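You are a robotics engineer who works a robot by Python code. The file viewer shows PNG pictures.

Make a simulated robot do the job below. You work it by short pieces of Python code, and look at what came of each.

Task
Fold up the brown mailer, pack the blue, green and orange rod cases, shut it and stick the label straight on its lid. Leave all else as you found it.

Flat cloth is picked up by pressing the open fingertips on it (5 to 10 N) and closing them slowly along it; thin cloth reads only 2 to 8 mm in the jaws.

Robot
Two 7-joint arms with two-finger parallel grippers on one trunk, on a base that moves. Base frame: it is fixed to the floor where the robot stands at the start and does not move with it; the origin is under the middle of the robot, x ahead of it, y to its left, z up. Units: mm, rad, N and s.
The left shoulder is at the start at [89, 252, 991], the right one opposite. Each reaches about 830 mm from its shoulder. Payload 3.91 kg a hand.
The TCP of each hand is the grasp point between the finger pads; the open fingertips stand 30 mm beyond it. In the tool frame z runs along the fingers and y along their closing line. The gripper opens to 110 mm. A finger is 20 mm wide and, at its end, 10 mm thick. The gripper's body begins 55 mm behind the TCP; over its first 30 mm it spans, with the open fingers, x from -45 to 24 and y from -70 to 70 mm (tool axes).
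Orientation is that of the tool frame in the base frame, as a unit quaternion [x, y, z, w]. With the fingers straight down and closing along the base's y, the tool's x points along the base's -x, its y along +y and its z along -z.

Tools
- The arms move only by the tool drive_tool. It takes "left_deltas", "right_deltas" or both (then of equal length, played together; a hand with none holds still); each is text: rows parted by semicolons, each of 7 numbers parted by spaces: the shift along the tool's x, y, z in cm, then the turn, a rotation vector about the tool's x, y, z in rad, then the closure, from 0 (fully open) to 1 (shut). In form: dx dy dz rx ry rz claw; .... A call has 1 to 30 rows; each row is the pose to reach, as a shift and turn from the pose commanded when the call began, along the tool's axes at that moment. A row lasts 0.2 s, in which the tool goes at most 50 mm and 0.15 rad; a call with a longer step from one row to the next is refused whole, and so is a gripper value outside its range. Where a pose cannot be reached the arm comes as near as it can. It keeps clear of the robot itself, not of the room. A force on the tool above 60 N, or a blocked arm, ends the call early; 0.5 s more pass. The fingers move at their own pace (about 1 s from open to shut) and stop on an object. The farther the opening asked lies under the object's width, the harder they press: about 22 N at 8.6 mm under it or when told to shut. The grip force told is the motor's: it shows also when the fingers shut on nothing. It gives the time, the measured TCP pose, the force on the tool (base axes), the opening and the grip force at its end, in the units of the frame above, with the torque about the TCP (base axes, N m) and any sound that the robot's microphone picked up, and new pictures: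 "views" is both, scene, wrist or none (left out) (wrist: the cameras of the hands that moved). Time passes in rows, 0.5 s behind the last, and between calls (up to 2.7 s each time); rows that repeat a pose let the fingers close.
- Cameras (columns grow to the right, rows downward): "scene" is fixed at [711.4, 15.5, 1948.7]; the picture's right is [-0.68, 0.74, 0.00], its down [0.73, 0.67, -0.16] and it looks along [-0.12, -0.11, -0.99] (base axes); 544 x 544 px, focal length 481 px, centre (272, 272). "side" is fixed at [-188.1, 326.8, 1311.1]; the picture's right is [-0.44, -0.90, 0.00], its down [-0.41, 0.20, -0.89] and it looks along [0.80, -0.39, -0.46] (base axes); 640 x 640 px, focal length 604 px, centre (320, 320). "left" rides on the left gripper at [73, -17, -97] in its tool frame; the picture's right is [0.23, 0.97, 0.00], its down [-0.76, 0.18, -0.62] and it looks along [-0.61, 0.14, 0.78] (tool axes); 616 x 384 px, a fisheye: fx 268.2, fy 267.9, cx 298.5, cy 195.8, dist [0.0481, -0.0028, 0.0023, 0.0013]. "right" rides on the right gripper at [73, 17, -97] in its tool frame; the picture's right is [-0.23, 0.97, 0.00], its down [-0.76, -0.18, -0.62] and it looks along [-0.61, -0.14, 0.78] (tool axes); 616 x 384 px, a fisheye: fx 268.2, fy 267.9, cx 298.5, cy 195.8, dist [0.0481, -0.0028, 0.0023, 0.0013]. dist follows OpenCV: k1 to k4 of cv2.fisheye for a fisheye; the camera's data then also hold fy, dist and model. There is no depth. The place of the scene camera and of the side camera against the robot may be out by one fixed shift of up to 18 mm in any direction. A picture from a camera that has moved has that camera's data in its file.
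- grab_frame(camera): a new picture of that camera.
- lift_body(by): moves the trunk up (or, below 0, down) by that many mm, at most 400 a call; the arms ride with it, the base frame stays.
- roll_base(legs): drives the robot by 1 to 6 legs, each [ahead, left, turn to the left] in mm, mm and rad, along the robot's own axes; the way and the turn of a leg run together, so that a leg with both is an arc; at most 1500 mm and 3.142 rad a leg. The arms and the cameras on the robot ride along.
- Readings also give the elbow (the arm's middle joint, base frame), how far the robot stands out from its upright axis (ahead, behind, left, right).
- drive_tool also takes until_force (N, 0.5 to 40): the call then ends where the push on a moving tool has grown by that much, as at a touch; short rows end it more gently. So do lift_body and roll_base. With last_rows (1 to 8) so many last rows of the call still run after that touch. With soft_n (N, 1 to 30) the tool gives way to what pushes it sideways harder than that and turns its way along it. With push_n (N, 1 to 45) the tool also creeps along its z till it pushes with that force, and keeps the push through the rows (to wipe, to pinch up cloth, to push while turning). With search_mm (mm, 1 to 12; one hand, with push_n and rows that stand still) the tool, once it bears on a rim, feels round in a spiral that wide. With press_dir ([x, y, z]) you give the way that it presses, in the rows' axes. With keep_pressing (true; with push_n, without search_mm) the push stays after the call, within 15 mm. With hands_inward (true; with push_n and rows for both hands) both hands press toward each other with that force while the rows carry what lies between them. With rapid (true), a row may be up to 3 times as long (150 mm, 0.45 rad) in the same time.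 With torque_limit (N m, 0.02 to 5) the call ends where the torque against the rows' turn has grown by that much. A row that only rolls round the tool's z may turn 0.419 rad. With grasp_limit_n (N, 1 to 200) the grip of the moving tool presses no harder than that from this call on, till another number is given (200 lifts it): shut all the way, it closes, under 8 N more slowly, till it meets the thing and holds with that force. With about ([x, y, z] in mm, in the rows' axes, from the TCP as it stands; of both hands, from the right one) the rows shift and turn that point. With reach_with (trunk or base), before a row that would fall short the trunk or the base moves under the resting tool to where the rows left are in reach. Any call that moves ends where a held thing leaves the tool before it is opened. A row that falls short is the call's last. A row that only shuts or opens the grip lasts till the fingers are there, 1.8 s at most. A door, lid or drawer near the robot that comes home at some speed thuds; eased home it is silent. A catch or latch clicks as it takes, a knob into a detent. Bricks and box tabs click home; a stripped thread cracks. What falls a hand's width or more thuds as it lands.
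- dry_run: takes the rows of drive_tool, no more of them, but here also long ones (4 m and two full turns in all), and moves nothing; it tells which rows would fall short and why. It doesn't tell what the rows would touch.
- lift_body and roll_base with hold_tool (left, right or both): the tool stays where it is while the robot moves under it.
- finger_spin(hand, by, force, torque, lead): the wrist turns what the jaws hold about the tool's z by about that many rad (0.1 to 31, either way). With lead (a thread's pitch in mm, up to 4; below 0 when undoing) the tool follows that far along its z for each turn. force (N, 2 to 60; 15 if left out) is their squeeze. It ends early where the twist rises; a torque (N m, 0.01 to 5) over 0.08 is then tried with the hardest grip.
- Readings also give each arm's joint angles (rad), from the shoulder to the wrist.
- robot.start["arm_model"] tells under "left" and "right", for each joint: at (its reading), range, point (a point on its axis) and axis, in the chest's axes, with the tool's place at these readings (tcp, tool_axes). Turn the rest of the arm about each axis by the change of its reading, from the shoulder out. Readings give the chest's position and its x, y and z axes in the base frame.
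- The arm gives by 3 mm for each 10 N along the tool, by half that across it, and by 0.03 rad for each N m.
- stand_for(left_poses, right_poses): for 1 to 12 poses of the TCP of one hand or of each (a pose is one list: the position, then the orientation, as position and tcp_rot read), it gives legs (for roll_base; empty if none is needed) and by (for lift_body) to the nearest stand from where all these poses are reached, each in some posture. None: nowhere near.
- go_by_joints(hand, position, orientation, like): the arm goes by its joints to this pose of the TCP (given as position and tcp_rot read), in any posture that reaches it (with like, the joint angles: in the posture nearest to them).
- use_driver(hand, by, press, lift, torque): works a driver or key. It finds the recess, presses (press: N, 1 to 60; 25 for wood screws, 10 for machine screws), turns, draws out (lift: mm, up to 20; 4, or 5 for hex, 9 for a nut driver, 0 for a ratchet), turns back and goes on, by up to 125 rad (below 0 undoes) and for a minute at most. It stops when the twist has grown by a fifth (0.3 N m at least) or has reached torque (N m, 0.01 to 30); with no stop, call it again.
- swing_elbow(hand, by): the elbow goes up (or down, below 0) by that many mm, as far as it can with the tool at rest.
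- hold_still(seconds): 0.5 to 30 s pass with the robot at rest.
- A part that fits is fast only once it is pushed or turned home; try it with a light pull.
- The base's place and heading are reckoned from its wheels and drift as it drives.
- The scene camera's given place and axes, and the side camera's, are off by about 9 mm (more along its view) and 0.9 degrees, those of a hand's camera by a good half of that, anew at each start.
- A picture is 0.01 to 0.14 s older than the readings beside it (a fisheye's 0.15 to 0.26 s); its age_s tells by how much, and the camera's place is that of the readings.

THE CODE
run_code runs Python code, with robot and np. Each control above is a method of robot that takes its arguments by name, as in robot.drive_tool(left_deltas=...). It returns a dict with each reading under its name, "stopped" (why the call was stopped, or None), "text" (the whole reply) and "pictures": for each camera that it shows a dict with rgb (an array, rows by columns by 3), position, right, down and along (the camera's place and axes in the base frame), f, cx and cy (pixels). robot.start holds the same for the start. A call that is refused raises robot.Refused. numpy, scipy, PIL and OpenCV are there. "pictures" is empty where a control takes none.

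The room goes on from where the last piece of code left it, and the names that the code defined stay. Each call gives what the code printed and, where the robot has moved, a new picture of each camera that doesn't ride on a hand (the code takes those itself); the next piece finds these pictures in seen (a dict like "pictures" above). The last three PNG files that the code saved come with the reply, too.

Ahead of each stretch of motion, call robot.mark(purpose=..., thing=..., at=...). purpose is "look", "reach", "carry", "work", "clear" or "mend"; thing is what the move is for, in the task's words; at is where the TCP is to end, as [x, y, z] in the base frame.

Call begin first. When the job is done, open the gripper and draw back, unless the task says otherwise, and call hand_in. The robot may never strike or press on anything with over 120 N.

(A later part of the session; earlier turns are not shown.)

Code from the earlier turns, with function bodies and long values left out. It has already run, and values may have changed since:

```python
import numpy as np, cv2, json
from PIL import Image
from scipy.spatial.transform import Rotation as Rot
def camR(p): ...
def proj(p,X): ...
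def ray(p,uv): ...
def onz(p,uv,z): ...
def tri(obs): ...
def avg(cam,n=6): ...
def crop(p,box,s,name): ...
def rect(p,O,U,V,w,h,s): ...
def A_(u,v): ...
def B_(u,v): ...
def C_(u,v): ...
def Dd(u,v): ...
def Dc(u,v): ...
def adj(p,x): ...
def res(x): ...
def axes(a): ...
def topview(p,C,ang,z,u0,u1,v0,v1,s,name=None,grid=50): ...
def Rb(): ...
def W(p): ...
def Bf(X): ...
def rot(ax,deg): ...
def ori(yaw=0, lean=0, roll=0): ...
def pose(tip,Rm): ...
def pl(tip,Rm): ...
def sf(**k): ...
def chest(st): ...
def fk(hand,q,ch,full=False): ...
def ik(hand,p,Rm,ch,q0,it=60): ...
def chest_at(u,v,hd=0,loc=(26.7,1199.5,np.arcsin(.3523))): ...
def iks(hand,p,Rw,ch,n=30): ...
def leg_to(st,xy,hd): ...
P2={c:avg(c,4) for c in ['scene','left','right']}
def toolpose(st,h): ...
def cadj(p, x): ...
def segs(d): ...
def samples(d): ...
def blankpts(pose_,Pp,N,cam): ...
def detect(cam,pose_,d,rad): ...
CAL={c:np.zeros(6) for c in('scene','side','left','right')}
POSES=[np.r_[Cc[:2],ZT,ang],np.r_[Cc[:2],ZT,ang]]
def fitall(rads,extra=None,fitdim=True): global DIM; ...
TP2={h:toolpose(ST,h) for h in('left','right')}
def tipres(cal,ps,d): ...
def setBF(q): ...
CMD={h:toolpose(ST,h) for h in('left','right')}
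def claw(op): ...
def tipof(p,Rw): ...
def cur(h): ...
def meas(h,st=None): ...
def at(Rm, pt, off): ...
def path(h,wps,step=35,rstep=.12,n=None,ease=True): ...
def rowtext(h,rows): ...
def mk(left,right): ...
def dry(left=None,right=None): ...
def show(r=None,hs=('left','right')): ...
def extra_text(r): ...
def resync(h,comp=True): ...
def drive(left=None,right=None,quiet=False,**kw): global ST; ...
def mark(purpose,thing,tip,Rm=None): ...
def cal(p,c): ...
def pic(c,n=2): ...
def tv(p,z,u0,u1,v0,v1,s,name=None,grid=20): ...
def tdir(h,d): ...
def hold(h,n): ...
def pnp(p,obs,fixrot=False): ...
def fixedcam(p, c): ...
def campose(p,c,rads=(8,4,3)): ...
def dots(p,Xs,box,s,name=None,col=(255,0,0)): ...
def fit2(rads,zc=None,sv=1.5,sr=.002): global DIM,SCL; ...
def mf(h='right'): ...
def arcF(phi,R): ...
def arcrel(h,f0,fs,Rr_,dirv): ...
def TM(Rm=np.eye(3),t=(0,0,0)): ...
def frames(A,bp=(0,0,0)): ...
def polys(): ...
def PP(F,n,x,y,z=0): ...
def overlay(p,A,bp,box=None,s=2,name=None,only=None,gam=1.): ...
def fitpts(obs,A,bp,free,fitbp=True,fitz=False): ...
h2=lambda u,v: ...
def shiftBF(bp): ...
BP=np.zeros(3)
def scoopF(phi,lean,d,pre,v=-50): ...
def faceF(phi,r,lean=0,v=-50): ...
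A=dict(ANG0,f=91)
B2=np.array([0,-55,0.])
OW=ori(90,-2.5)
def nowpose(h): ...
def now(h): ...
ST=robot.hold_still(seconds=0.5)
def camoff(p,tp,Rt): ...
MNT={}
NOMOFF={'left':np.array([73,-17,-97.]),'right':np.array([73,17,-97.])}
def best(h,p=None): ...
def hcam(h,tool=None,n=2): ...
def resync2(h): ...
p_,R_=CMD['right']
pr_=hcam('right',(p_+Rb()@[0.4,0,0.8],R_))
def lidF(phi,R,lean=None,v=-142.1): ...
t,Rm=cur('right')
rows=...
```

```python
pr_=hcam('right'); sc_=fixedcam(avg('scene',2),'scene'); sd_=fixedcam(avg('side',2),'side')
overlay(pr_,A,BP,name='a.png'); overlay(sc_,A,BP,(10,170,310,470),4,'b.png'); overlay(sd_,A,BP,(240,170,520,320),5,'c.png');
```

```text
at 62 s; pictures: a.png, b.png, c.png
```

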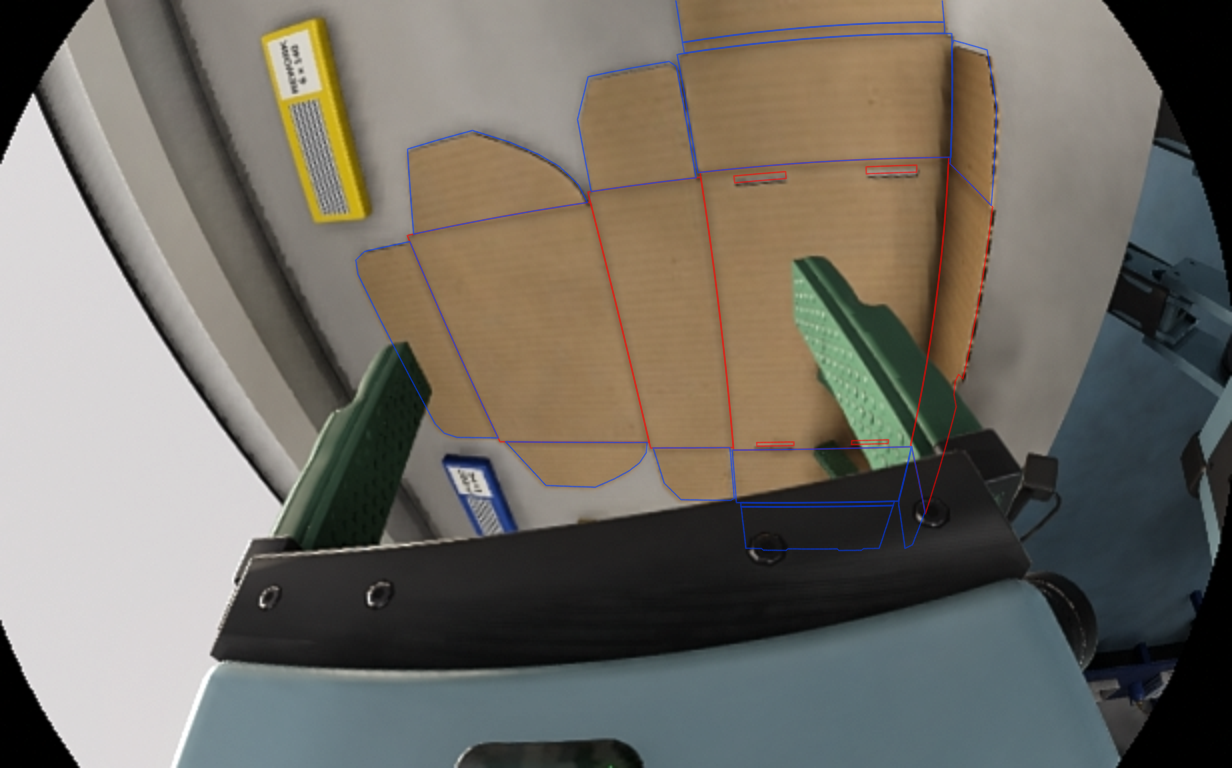

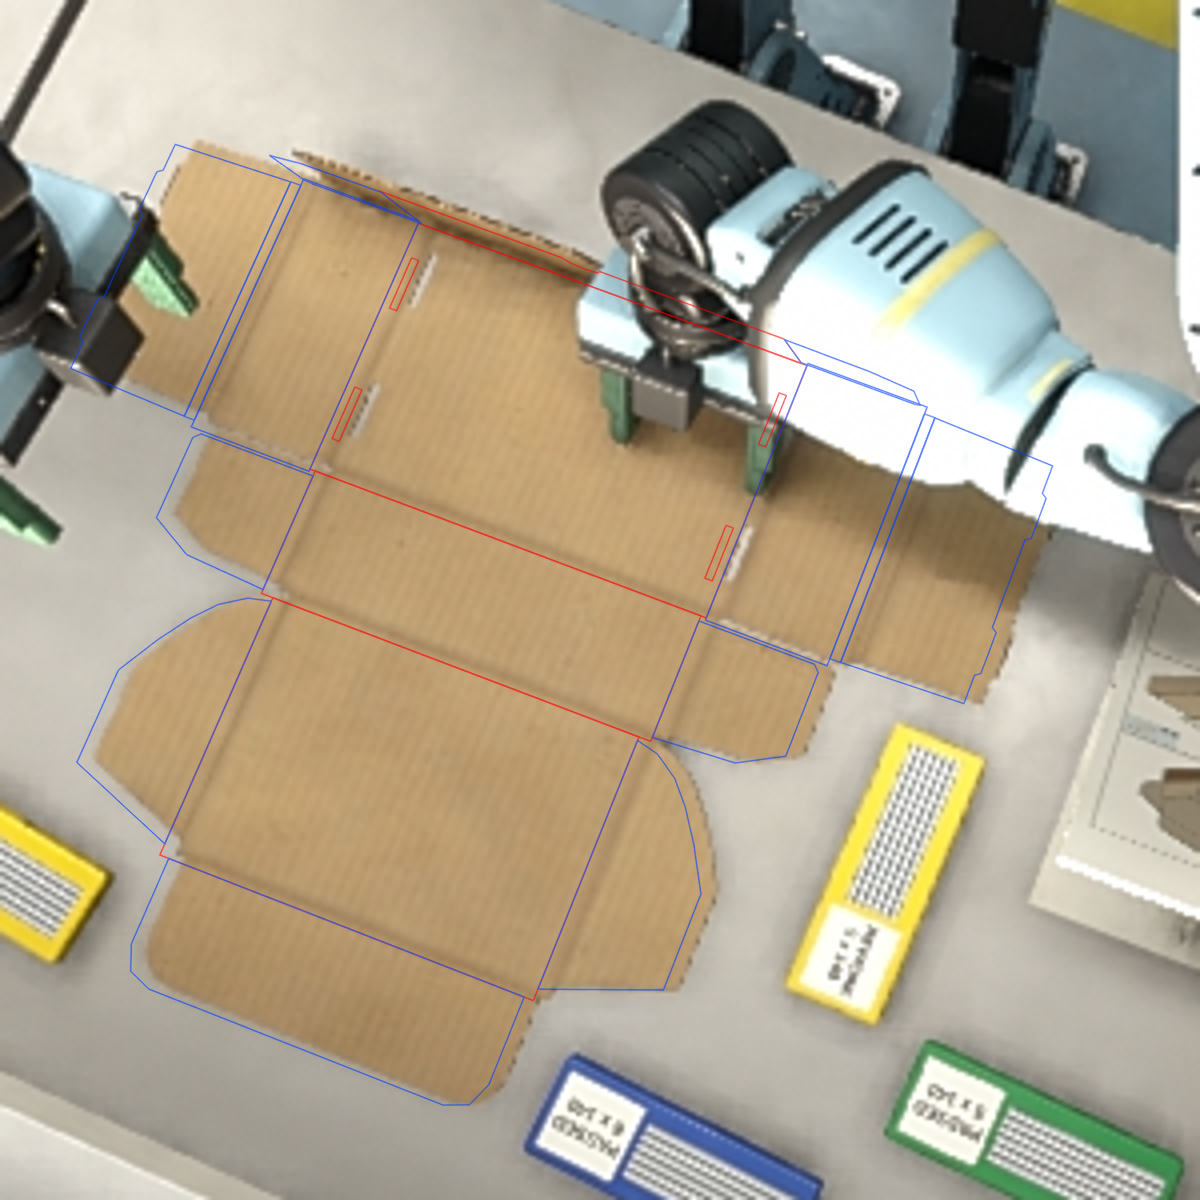

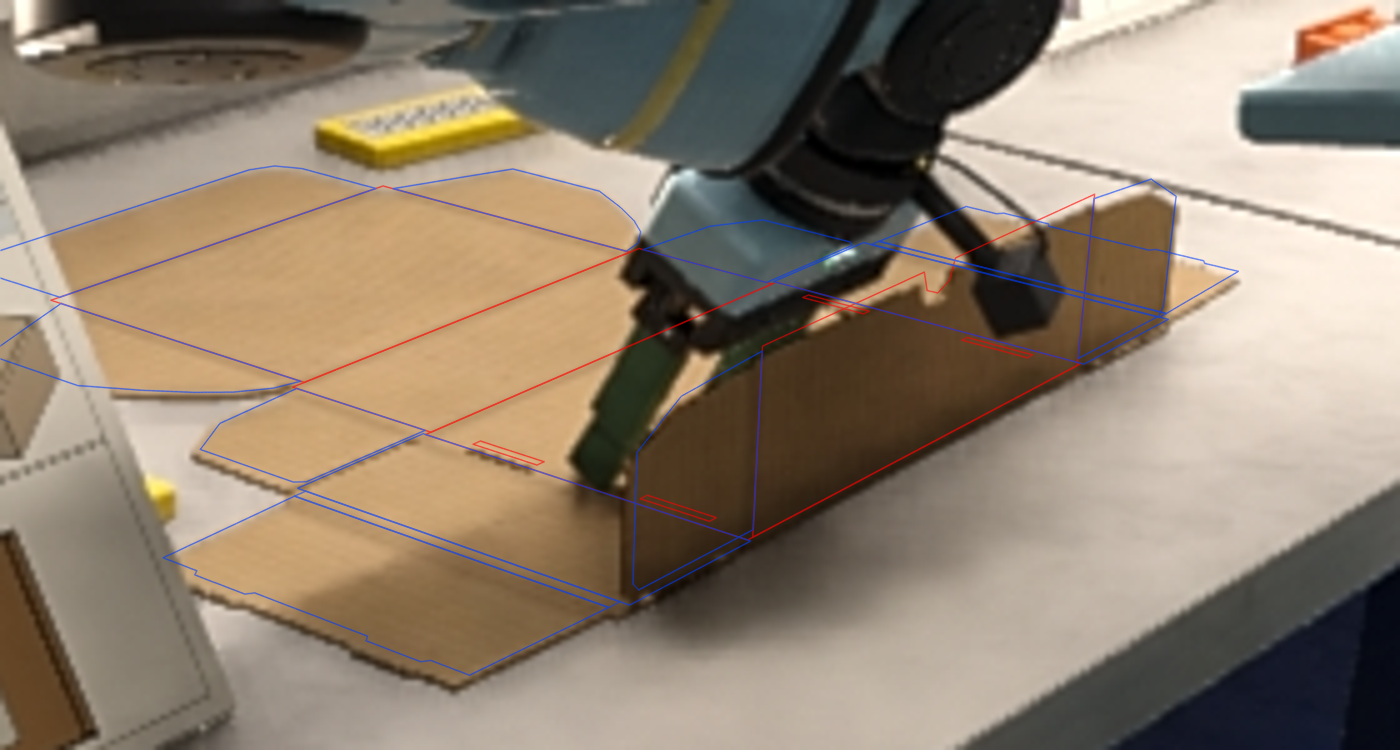

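```python
da=POSES[1][3]-POSES[0][3]; ODO=np.r_[(POSES[1][:3]-Rot.from_euler('z',da).as_matrix()@POSES[0][:3])[:2],da]
mark('mend','lid of the brown mailer',at(OW,[282,-137,0],B2),OW)
OW=ori(70,0)@rot('x',-2.5); nrm=np.array([-.94,.342,0]); E0=np.array([280.5,-136,0.])
pr=path('right',[(at(OW,[255,-140,90],B2),OW),(at(OW,E0-5*nrm+[0,0,20],B2),OW),(at(OW,E0-5*nrm+[0,0,4],B2),OW)],step=40)
pr+=[(at(OW,E0-5*nrm+[0,0,w],B2),OW,0) for w in(1,-1,-1.9,-1.9,-1.9,-1.9)]
drive(right=pr); mf()
```

```text
>> right joints allow a turn about the tool's z of: [3.665, -2.269]
L tip [-2.3 72.8  7.1] cmd [ 0.4 72.9 -1.4] dR [ 0.1  0.  -0.8] F [-2.1  2.3 32.1] T [ 0.15 -0.09 -0.02] op 70.1 g 0.1 q [ 1.75  0.48 -1.87  2.24  0.74 -1.52  1.88]
R tip [ 233.4 -118.9    0.8] cmd [ 233.6 -118.9    0.5] dR [-0.3 -0.4 -0. ] F [-2.  -1.8  2. ] T [-0.11 -0.1  -0.12] op 109.7 g 0.0 q [ 1.74  0.01 -1.55  0.52  1.49 -1.44 -0.74]
mean F [-1.37 -0.58  2.75]
at 65 s; pictures: scene, side
```

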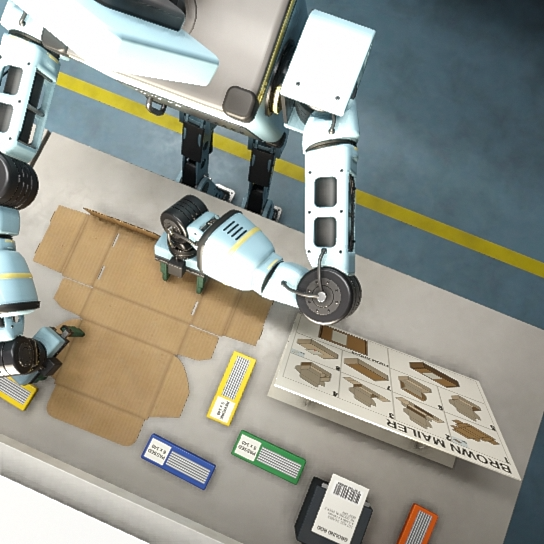

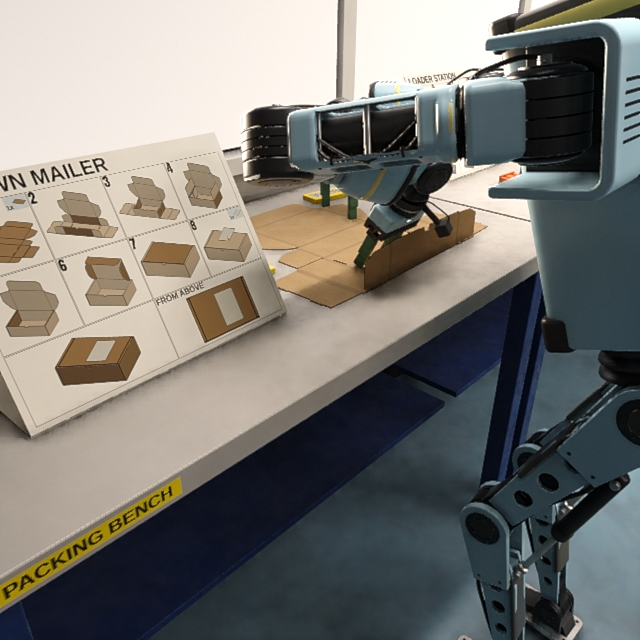

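```python
p_,R_=CMD['right']; pr_=hcam('right',(p_+Rb()@[0.0,0,0.8],R_)); t,Rm=cur('right'); print('cmd B',t+Rm@B2)
tv(pr_,-1.3+2.8,60,310,-200,-90,6,'a.png',10);
```

```text
cmd B [ 285.2  -137.71   -1.9 ]
at 65 s; pictures: a.png
```

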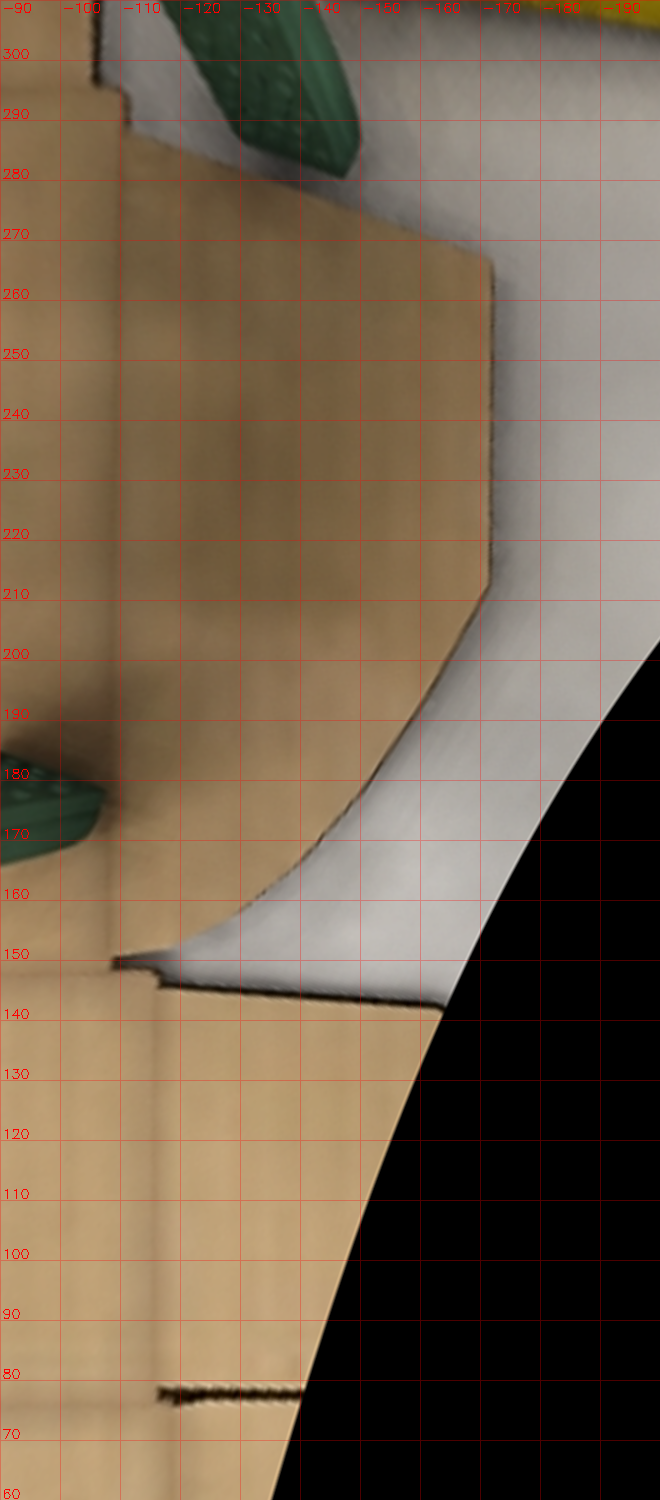

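```python
t,Rm=cur('right'); b0=t+Rm@B2; b1=b0+nrm*9.5; Rr_=b1[0]-76
rows=[(at(Rm,b0+nrm*s+[0,0,w],B2),Rm,0) for s,w in((4,.3),(7.5,.4),(9.5,.4),(9.5,.4),(9.5,.5))]
for f in(.8,2.5,6,11,17,24,31,38,45,51,55):
    a=np.radians(f); Rn=rot('y',-f*.3)@Rm; Rq=Rr_-min(f/15,1)*1.2
    rows.append((at(Rn,[76+Rq*np.cos(a),b1[1],-1.4+Rq*np.sin(a)],B2),Rn,0))
mark('work','back wall and lid of the brown mailer',rows[-1][0],rows[-1][1])
drive(right=rows,push_n=8,keep_pressing=True,press_dir=tdir('right',nrm)); t,Rm=meas('right'); print((t+Rm@B2).round(1),(rows[-1][0]+rows[-1][1]@B2).round(1))
crop(avg('right',1),(0,0,616,384),2,'a.png')
```

```text
>> right joints allow a turn about the tool's z of: [3.316, -2.967]
L tip [-3.5 71.9  6.1] cmd [ 0.4 72.9 -1.4] dR [ 0.   0.2 -1. ] F [-2.7  2.9 32. ] T [ 0.15 -0.08 -0.18] op 70.1 g 0.2 q [ 1.75  0.48 -1.87  2.24  0.74 -1.52  1.88]
R tip [ 139.9 -115.8  148.5] cmd [ 139.9 -115.8  148.5] dR [0. 0. 0.] F [-0.1 -0.4  0. ] T [-0.02 -0.01  0.03] op 109.8 g 0.0 q [ 1.91  0.47 -1.46  1.66  1.35 -1.57 -0.07]
[ 190.2 -134.2  161.1] [ 190.2 -134.5  161.7]
at 69 s; pictures: scene, side, a.png
```

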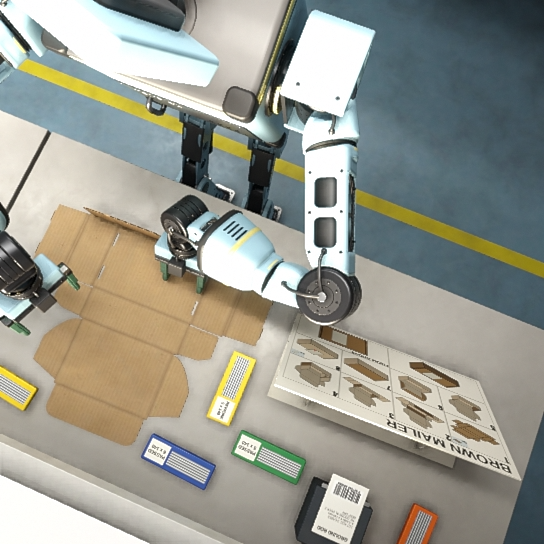

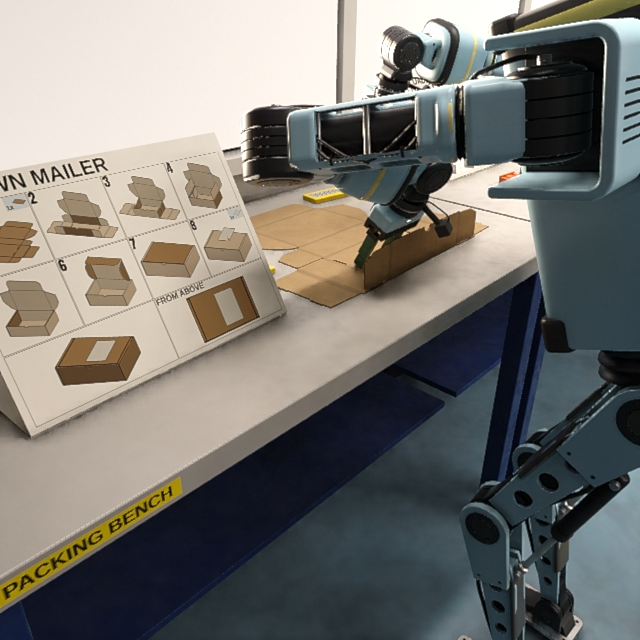

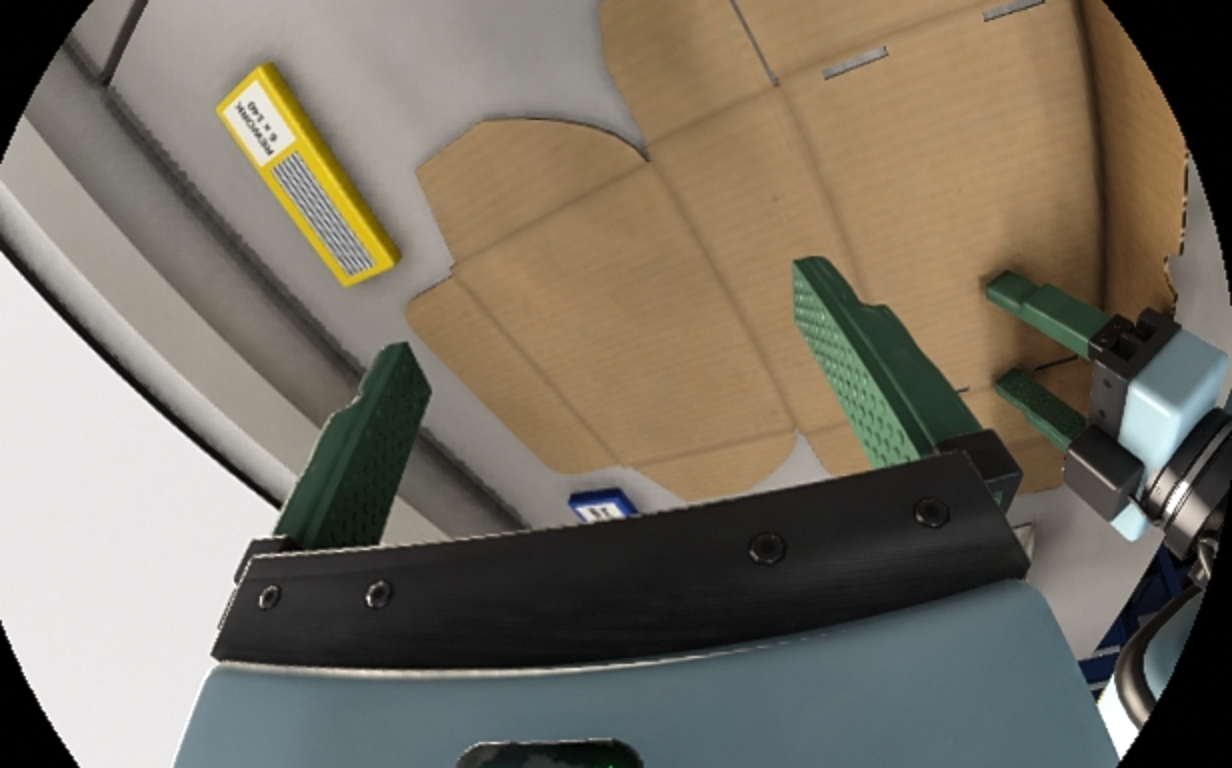

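```python
# the push added no creep, so the commanded pose is the last row
CMD['right']=pose(*rows[-1][:2])
E0=np.array([278.0,-136,0.])
mark('mend','lid of the brown mailer',at(OW,E0,B2),OW)
pr=path('right',[(at(OW,[258,-138,85],B2),OW),(at(OW,E0-6*nrm+[0,0,20],B2),OW),(at(OW,E0-6*nrm+[0,0,4],B2),OW)],step=40)
pr+=[(at(OW,E0-6*nrm+[0,0,w],B2),OW,0) for w in(1,-.8,-1.5,-1.5,-1.5,-1.5)]
drive(right=pr); mf()
```

```text
>> right joints allow a turn about the tool's z of: [3.665, -2.269]
L tip [-3.6 71.8  6.1] cmd [ 0.4 72.9 -1.4] dR [-0.   0.1 -1.2] F [-1.2  3.5 31.9] T [ 0.18 -0.09 -0.19] op 70.1 g 0.0 q [ 1.75  0.48 -1.87  2.24  0.74 -1.52  1.88]
R tip [ 232.8 -119.5    0.6] cmd [ 232.  -119.3    0.9] dR [-0.3 -0.2 -0.3] F [-2.8  0.1  3.8] T [-0.09 -0.15 -0.02] op 109.4 g 0.0 q [ 1.72  0.01 -1.47  0.52  1.41 -1.47 -0.74]
mean F [-2.65  0.05  3.76]
at 72 s; pictures: scene, side
```

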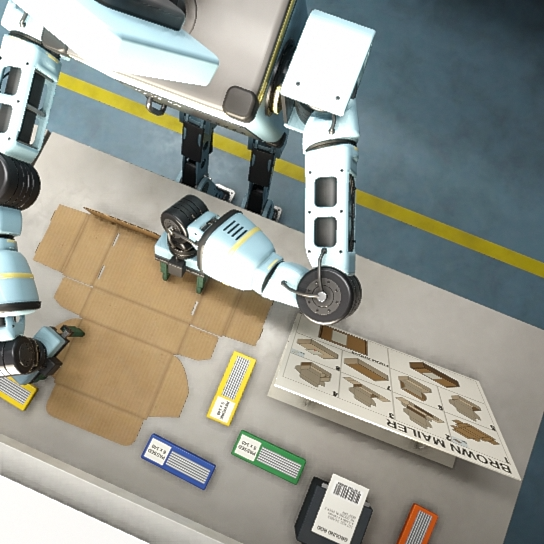

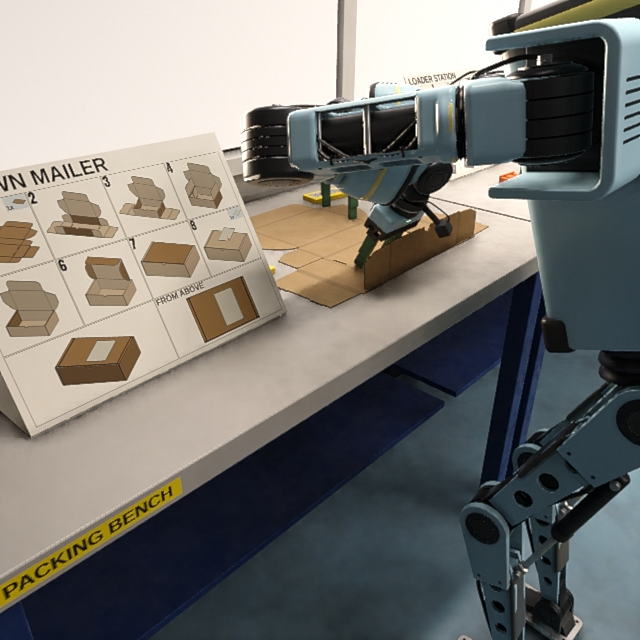

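```python
p_,R_=CMD['right']; pr_=hcam('right',(p_+Rb()@[0.0,0,0.5],R_)); t,Rm=cur('right'); print('cmd B',t+Rm@B2)
tv(pr_,-1.3+2.8,230,310,-190,-90,10,'a.png',10); crop(pr_,(150,110,290,250),7,'b.png')
```

```text
cmd B [ 283.64  -138.052   -1.5  ]
at 72 s; pictures: a.png, b.png
```

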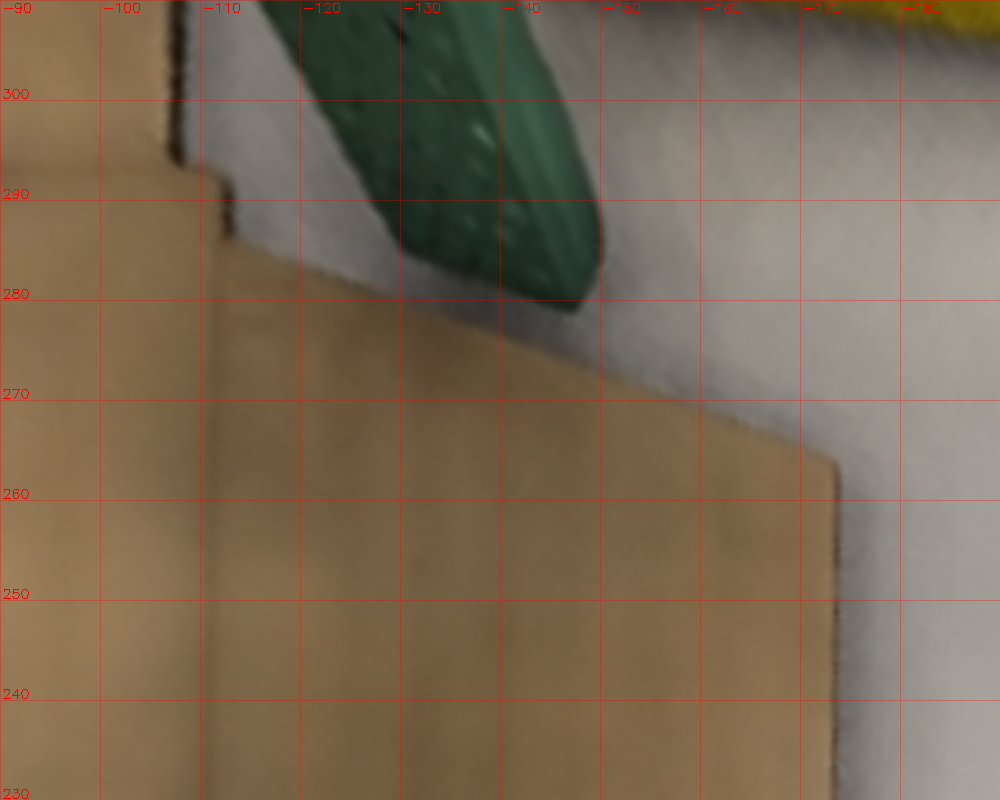

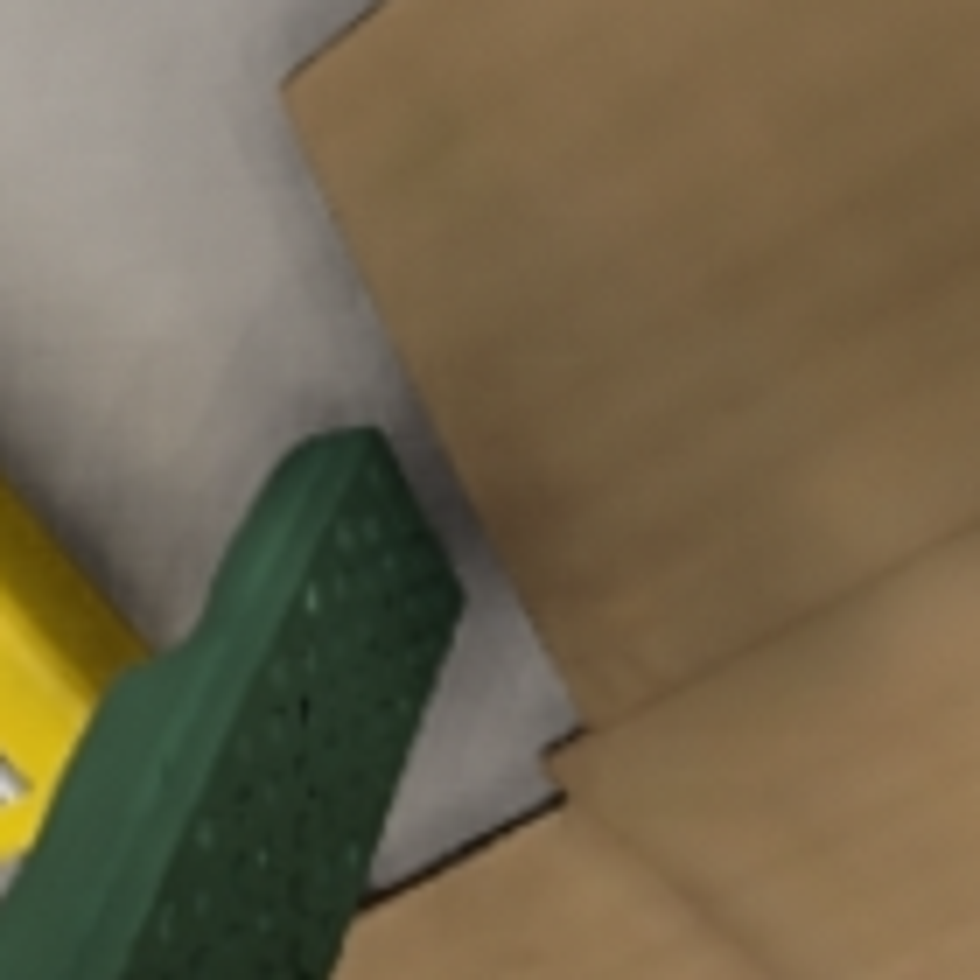

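```python
t,Rm=cur('right'); b0=t+Rm@B2
mark('work','back wall and lid of the brown mailer',at(OW,[200,-136,160],B2),OW)
drive(right=[(at(Rm,b0+nrm*s+[0,0,w],B2),Rm,0) for s,w in((3,.5),(6.5,.8),(9.5,.8),(9.5,.8),(9.5,.8),(9.5,.8))]); mf(); mf('left')
crop(avg('right',2),(150,110,290,250),7,'b.png')
```

```text
>> right joints allow a turn about the tool's z of: [3.665, -2.269]
L tip [-3.5 71.8  6.1] cmd [ 0.4 72.9 -1.4] dR [-0.1  0.2 -1.1] F [-3.3  3.7 32.9] T [ 0.17 -0.05 -0.16] op 70.1 g 0.1 q [ 1.75  0.48 -1.87  2.24  0.74 -1.52  1.88]
R tip [ 229.2 -117.7    2.6] cmd [ 223.1 -116.     1.7] dR [-0.4 -0.8  0.1] F [ 7.6 -0.6  1.1] T [-0.05 -0.31  0.07] op 110.0 g 0.2 q [ 1.73  0.06 -1.52  0.64  1.44 -1.46 -0.67]
mean F [ 7.02 -1.03  0.8 ]
mean F [-3.48  2.92 32.98]
at 73 s; pictures: scene, side, b.png
```

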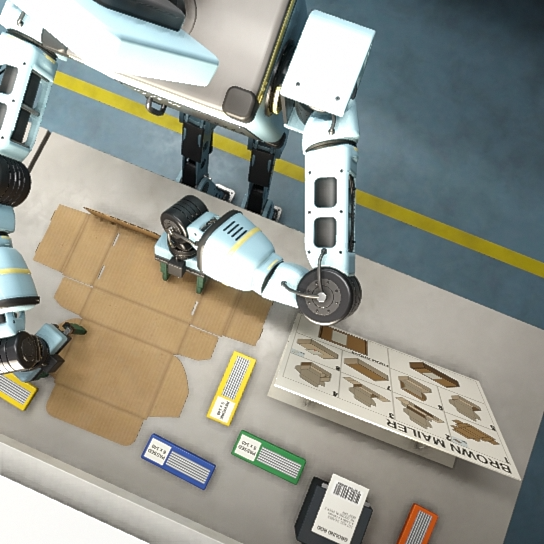

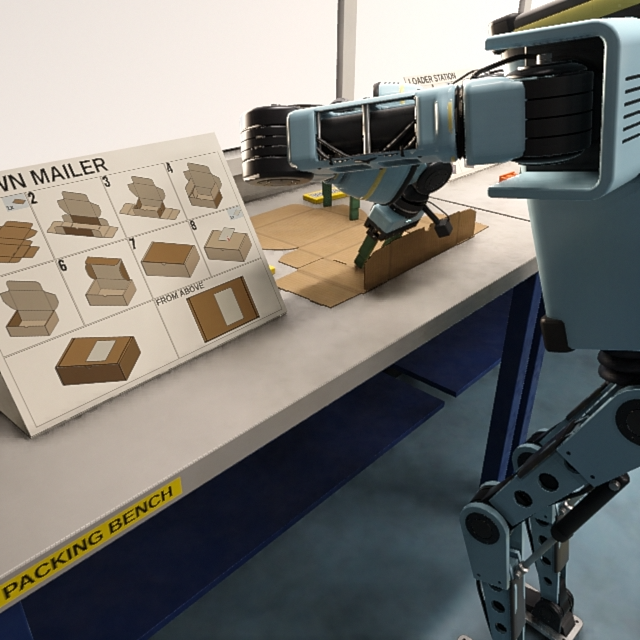

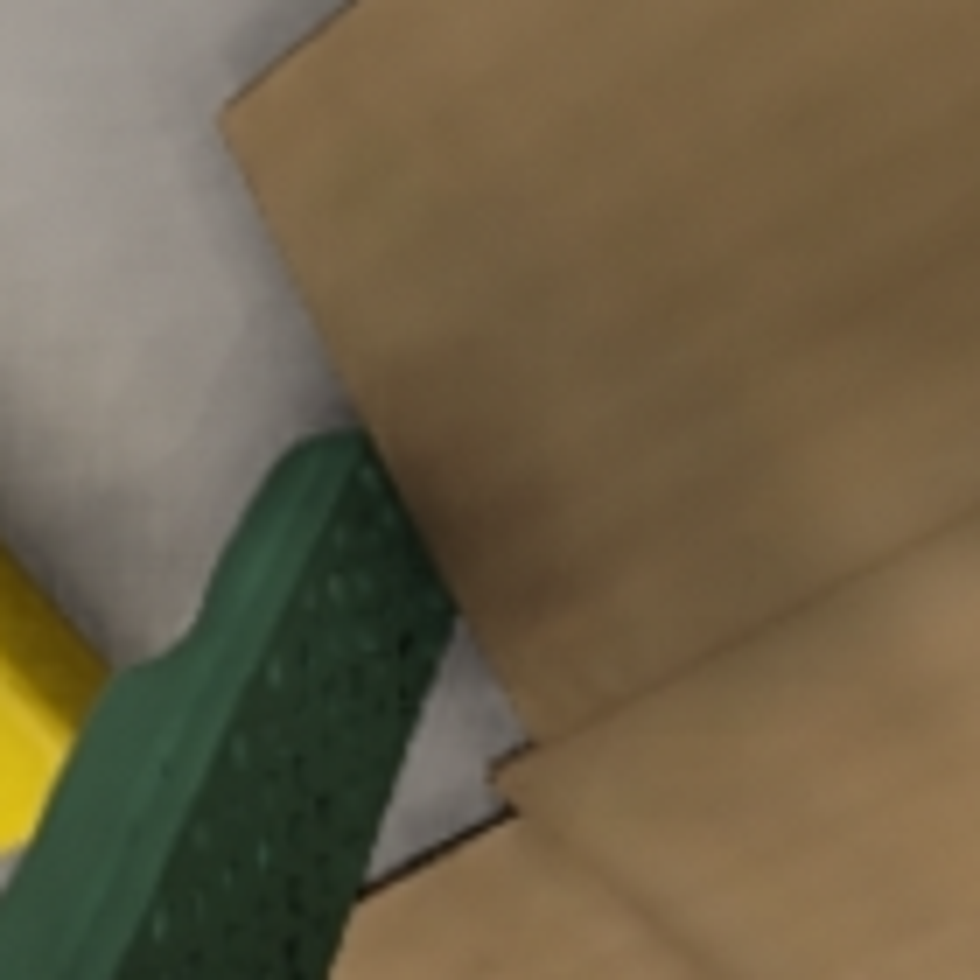

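```python
t,Rm=cur('right'); b1=t+Rm@B2
drive(right=[(at(Rm,b1+[0,0,w],B2),Rm,0) for w in(-2,-4,-4,-4,-4)]); mf()
ia=crop(avg('right',2),(150,110,290,250),6,'b.png')
def larc(h,ex=0): return b1+[-(204-np.sqrt(204**2-h*h))-ex,0,h] if h>0 else b1+[0,0,h]
drive(right=[(at(Rm,larc(h),B2),Rm,0) for h in(-2,0,3,8,14,20,20,20,20)]); mf()
ib=crop(avg('right',2),(150,110,290,250),6,'b.png'); Image.fromarray(np.hstack([ia,ib])).save('b.png')
```

```text
>> right joints allow a turn about the tool's z of: [3.665, -2.269]
L tip [-3.6 71.7  6.1] cmd [ 0.4 72.9 -1.4] dR [-0.1  0.2 -1.1] F [-2.1  2.8 32.8] T [ 0.14 -0.08 -0.17] op 70.1 g 0.1 q [ 1.75  0.48 -1.87  2.24  0.74 -1.52  1.88]
R tip [ 229.  -117.8    2.1] cmd [ 223.1 -116.    -2.3] dR [-0.6 -0.9 -0.1] F [ 5.9 -1.8  6.9] T [-0.08 -0.46  0.06] op 110.0 g 0.0 q [ 1.72  0.06 -1.52  0.64  1.44 -1.45 -0.66]
mean F [ 5.74 -2.5   7.59]
  >> right joints allow a turn about the tool's z of: [3.665, -2.269]
L tip [-3.7 71.8  6.2] cmd [ 0.4 72.9 -1.4] dR [ 0.  -0.2 -1.2] F [-4.2  4.9 33.2] T [ 0.19 -0.06 -0.21] op 70.1 g 0.0 q [ 1.75  0.48 -1.87  2.25  0.73 -1.52  1.89]
R tip [ 225.6 -119.1   20.6] cmd [ 222.1 -116.    21.7] dR [-0.5 -0.6 -0.1] F [ 6.2 -3.3 -0.3] T [-0.08 -0.25 -0.07] op 110.0 g 0.0 q [ 1.75  0.09 -1.5   0.69  1.44 -1.49 -0.64]
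mean F [ 6.81 -2.71 -0.04]
at 76 s; pictures: scene, side, b.png
```

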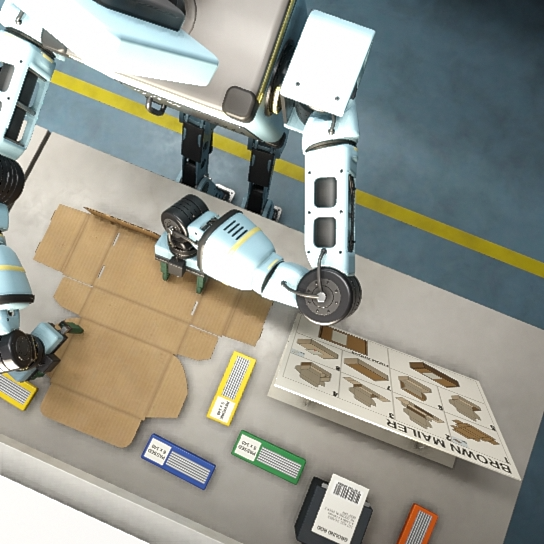

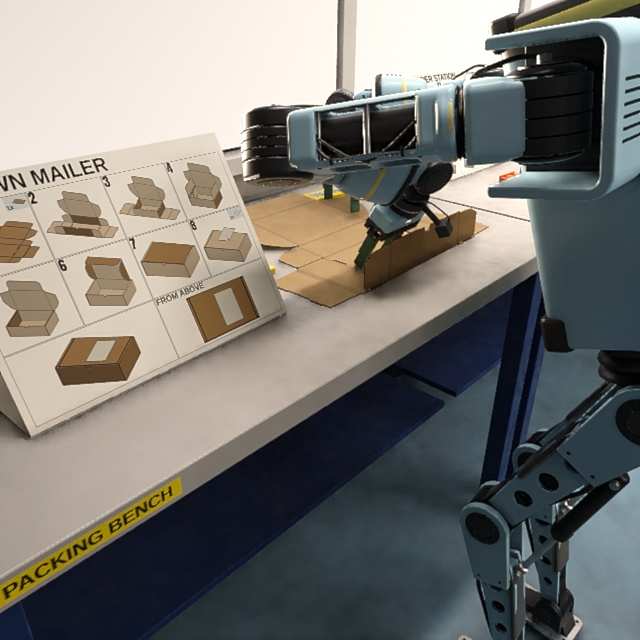

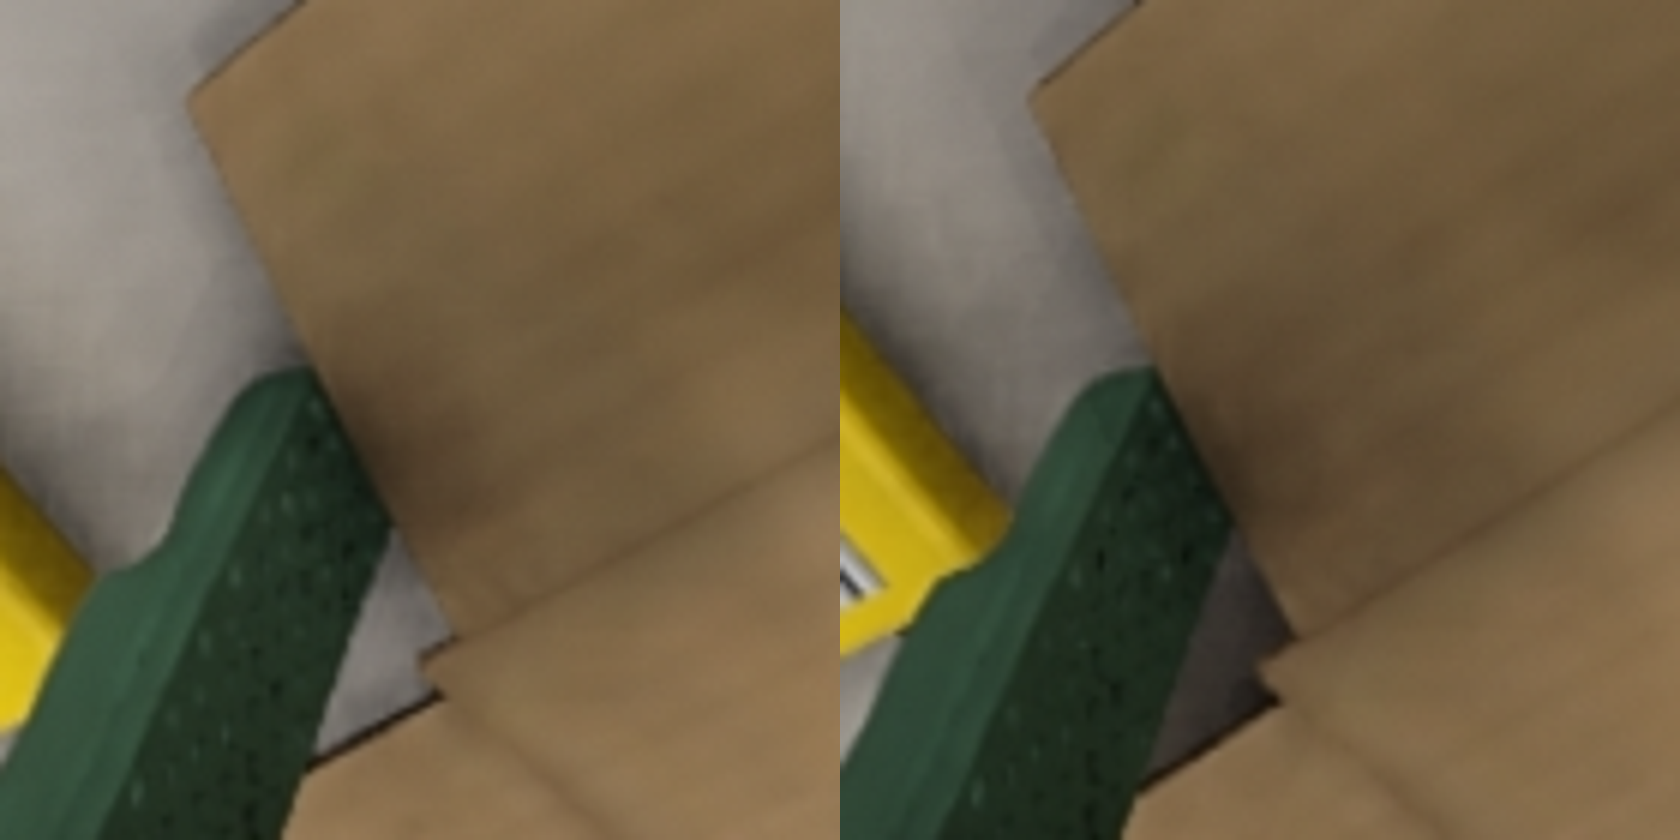

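```python
t,R1=cur('right'); Ci=np.array([-10,-55,-1.]); c0=t+R1@Ci
def rock(dy,ro,back=0,up=0):
    Rn=rot('z',dy)@R1@rot('y',-ro); return (at(Rn,c0-back*nrm+[0,0,up],Ci),Rn,0)
rows=[rock(3,0),rock(5,3),rock(5,10),rock(5,17),rock(5,24),rock(4,29),rock(0,30),rock(-4,30,1.2),rock(-4,30,1.2),rock(-4,30,1.2)]
dry(right=rows); drive(right=rows); mf()
crop(avg('right',2),(110,70,330,290),5,'b.png')
```

```text
every row is in reach
  >> right joints allow a turn about the tool's z of: [3.491, -2.269]
L tip [-3.8 71.7  6.2] cmd [ 0.4 72.9 -1.4] dR [ 0.  -0.2 -1.2] F [-4.2  3.6 33.1] T [ 0.28 -0.04 -0.21] op 70.1 g 0.1 q [ 1.75  0.48 -1.87  2.25  0.73 -1.52  1.88]
R tip [ 228.6 -113.2   16.9] cmd [ 224.6 -110.8   16.8] dR [-0.5 -0.4 -0.2] F [ 5.7 -2.2  0.2] T [-0.08 -0.15 -0.04] op 110.0 g 0.2 q [ 1.57  0.43 -1.31  1.13  1.54 -1.1  -0.58]
mean F [ 6.1  -3.46  0.05]
at 78 s; pictures: scene, side, b.png
```

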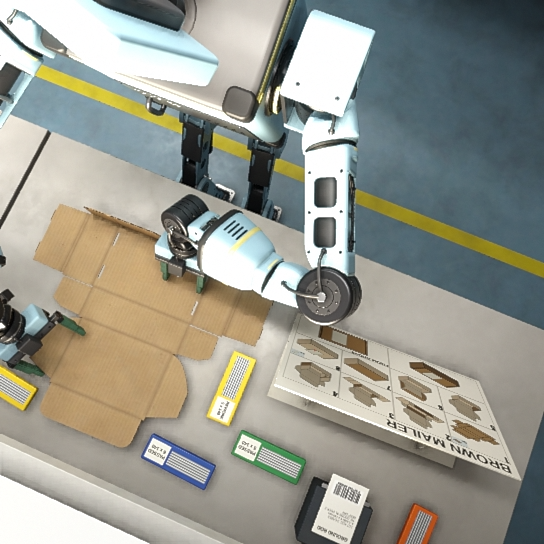

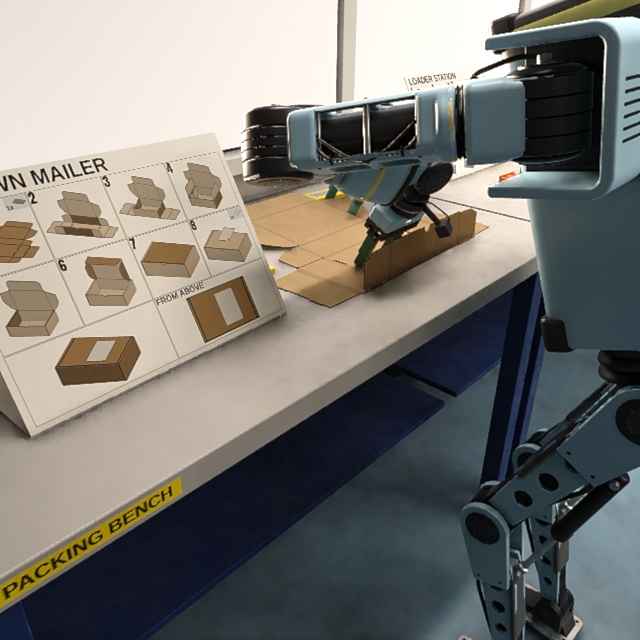

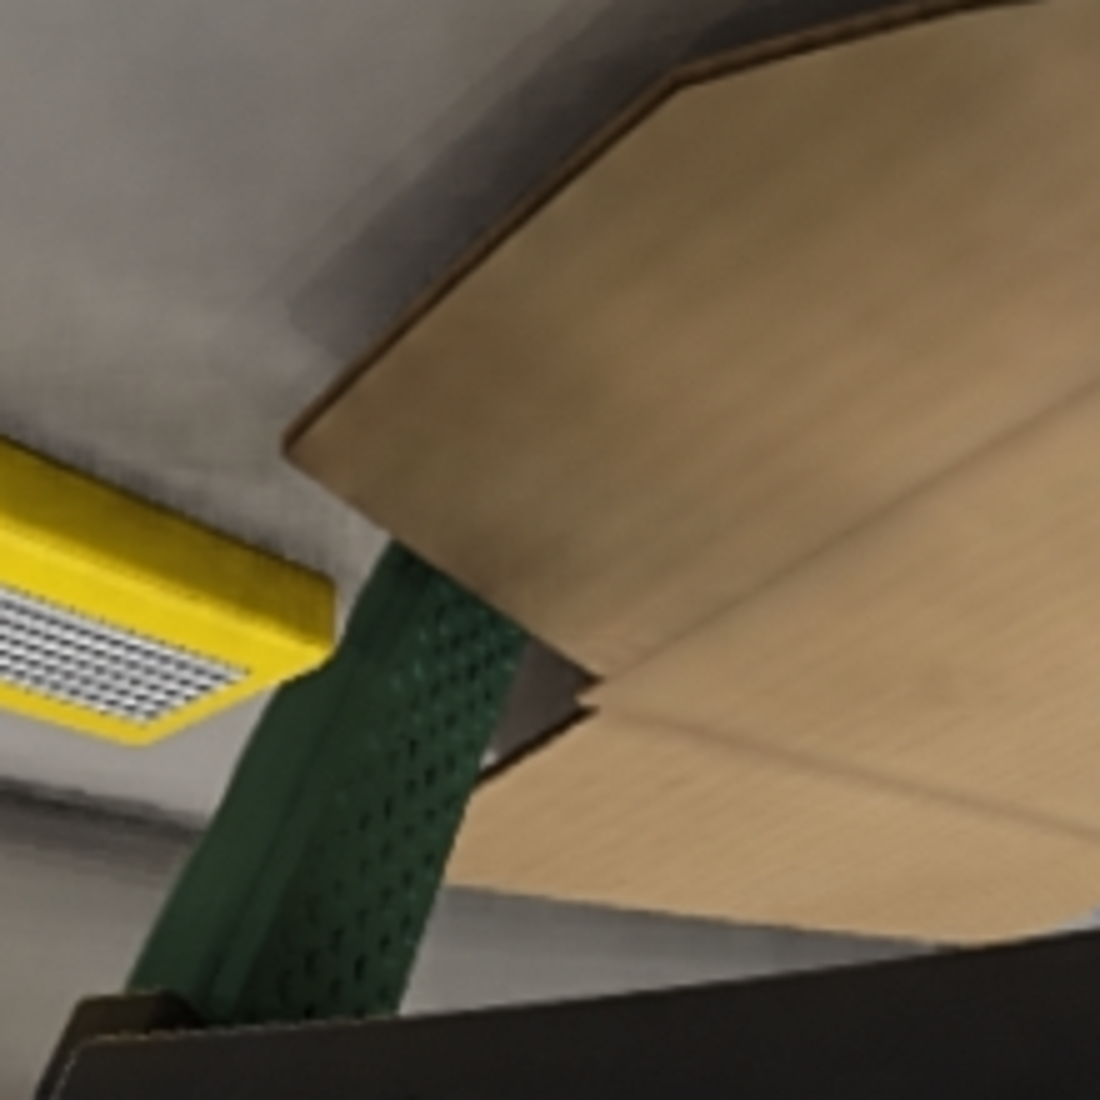

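```python
t,R2=cur('right'); Cn=np.array([10,-55,-12.5]); c1=t+R2@Cn; HU=74.0
Rq=np.hypot(c1[0]-HU,c1[2]); f0=np.degrees(np.arctan2(c1[2],c1[0]-HU)); print(c1,Rq,f0)
def lidG(f,dr=0):
    a=np.radians(f); k=np.clip((f-15)/70,0,1); Rn=rot('y',-10*k)@rot('z',18*k)@R2
    return (at(Rn,[HU+(Rq-dr)*np.cos(a),c1[1],(Rq-dr)*np.sin(a)],Cn),Rn,0)
rows=[lidG(f,dr) for f,dr in((9,.3),(14,.8),(20,1.3),(26,1.6),(32,2),(38,2),(44,2),(49,2),(50,2),(50,2),(50,2))]
drive(right=rows); mf()
crop(avg('right',2),(0,0,616,384),2,'b.png')
```

```text
[ 268.93118775 -146.90662814   20.25837911] 195.9810446997406 5.933210059332687
  >> right joints allow a turn about the tool's z of: [3.316, -2.443]
L tip [-3.8 71.7  6.2] cmd [ 0.4 72.9 -1.4] dR [ 0.  -0.3 -1.3] F [-3.6  3.2 32.5] T [ 0.24 -0.07 -0.25] op 70.1 g 0.0 q [ 1.75  0.48 -1.87  2.25  0.73 -1.52  1.88]
R tip [ 153.3 -119.8  139.3] cmd [ 149.7 -118.2  140.9] dR [-0.4  0.  -0.4] F [ 1.9 -2.   0.4] T [-0.   -0.05 -0.11] op 110.0 g 0.0 q [ 1.7   0.66 -1.25  1.62  1.58 -1.25 -0.43]
mean F [ 2.52 -2.01  0.79]
at 80 s; pictures: scene, side, b.png
```

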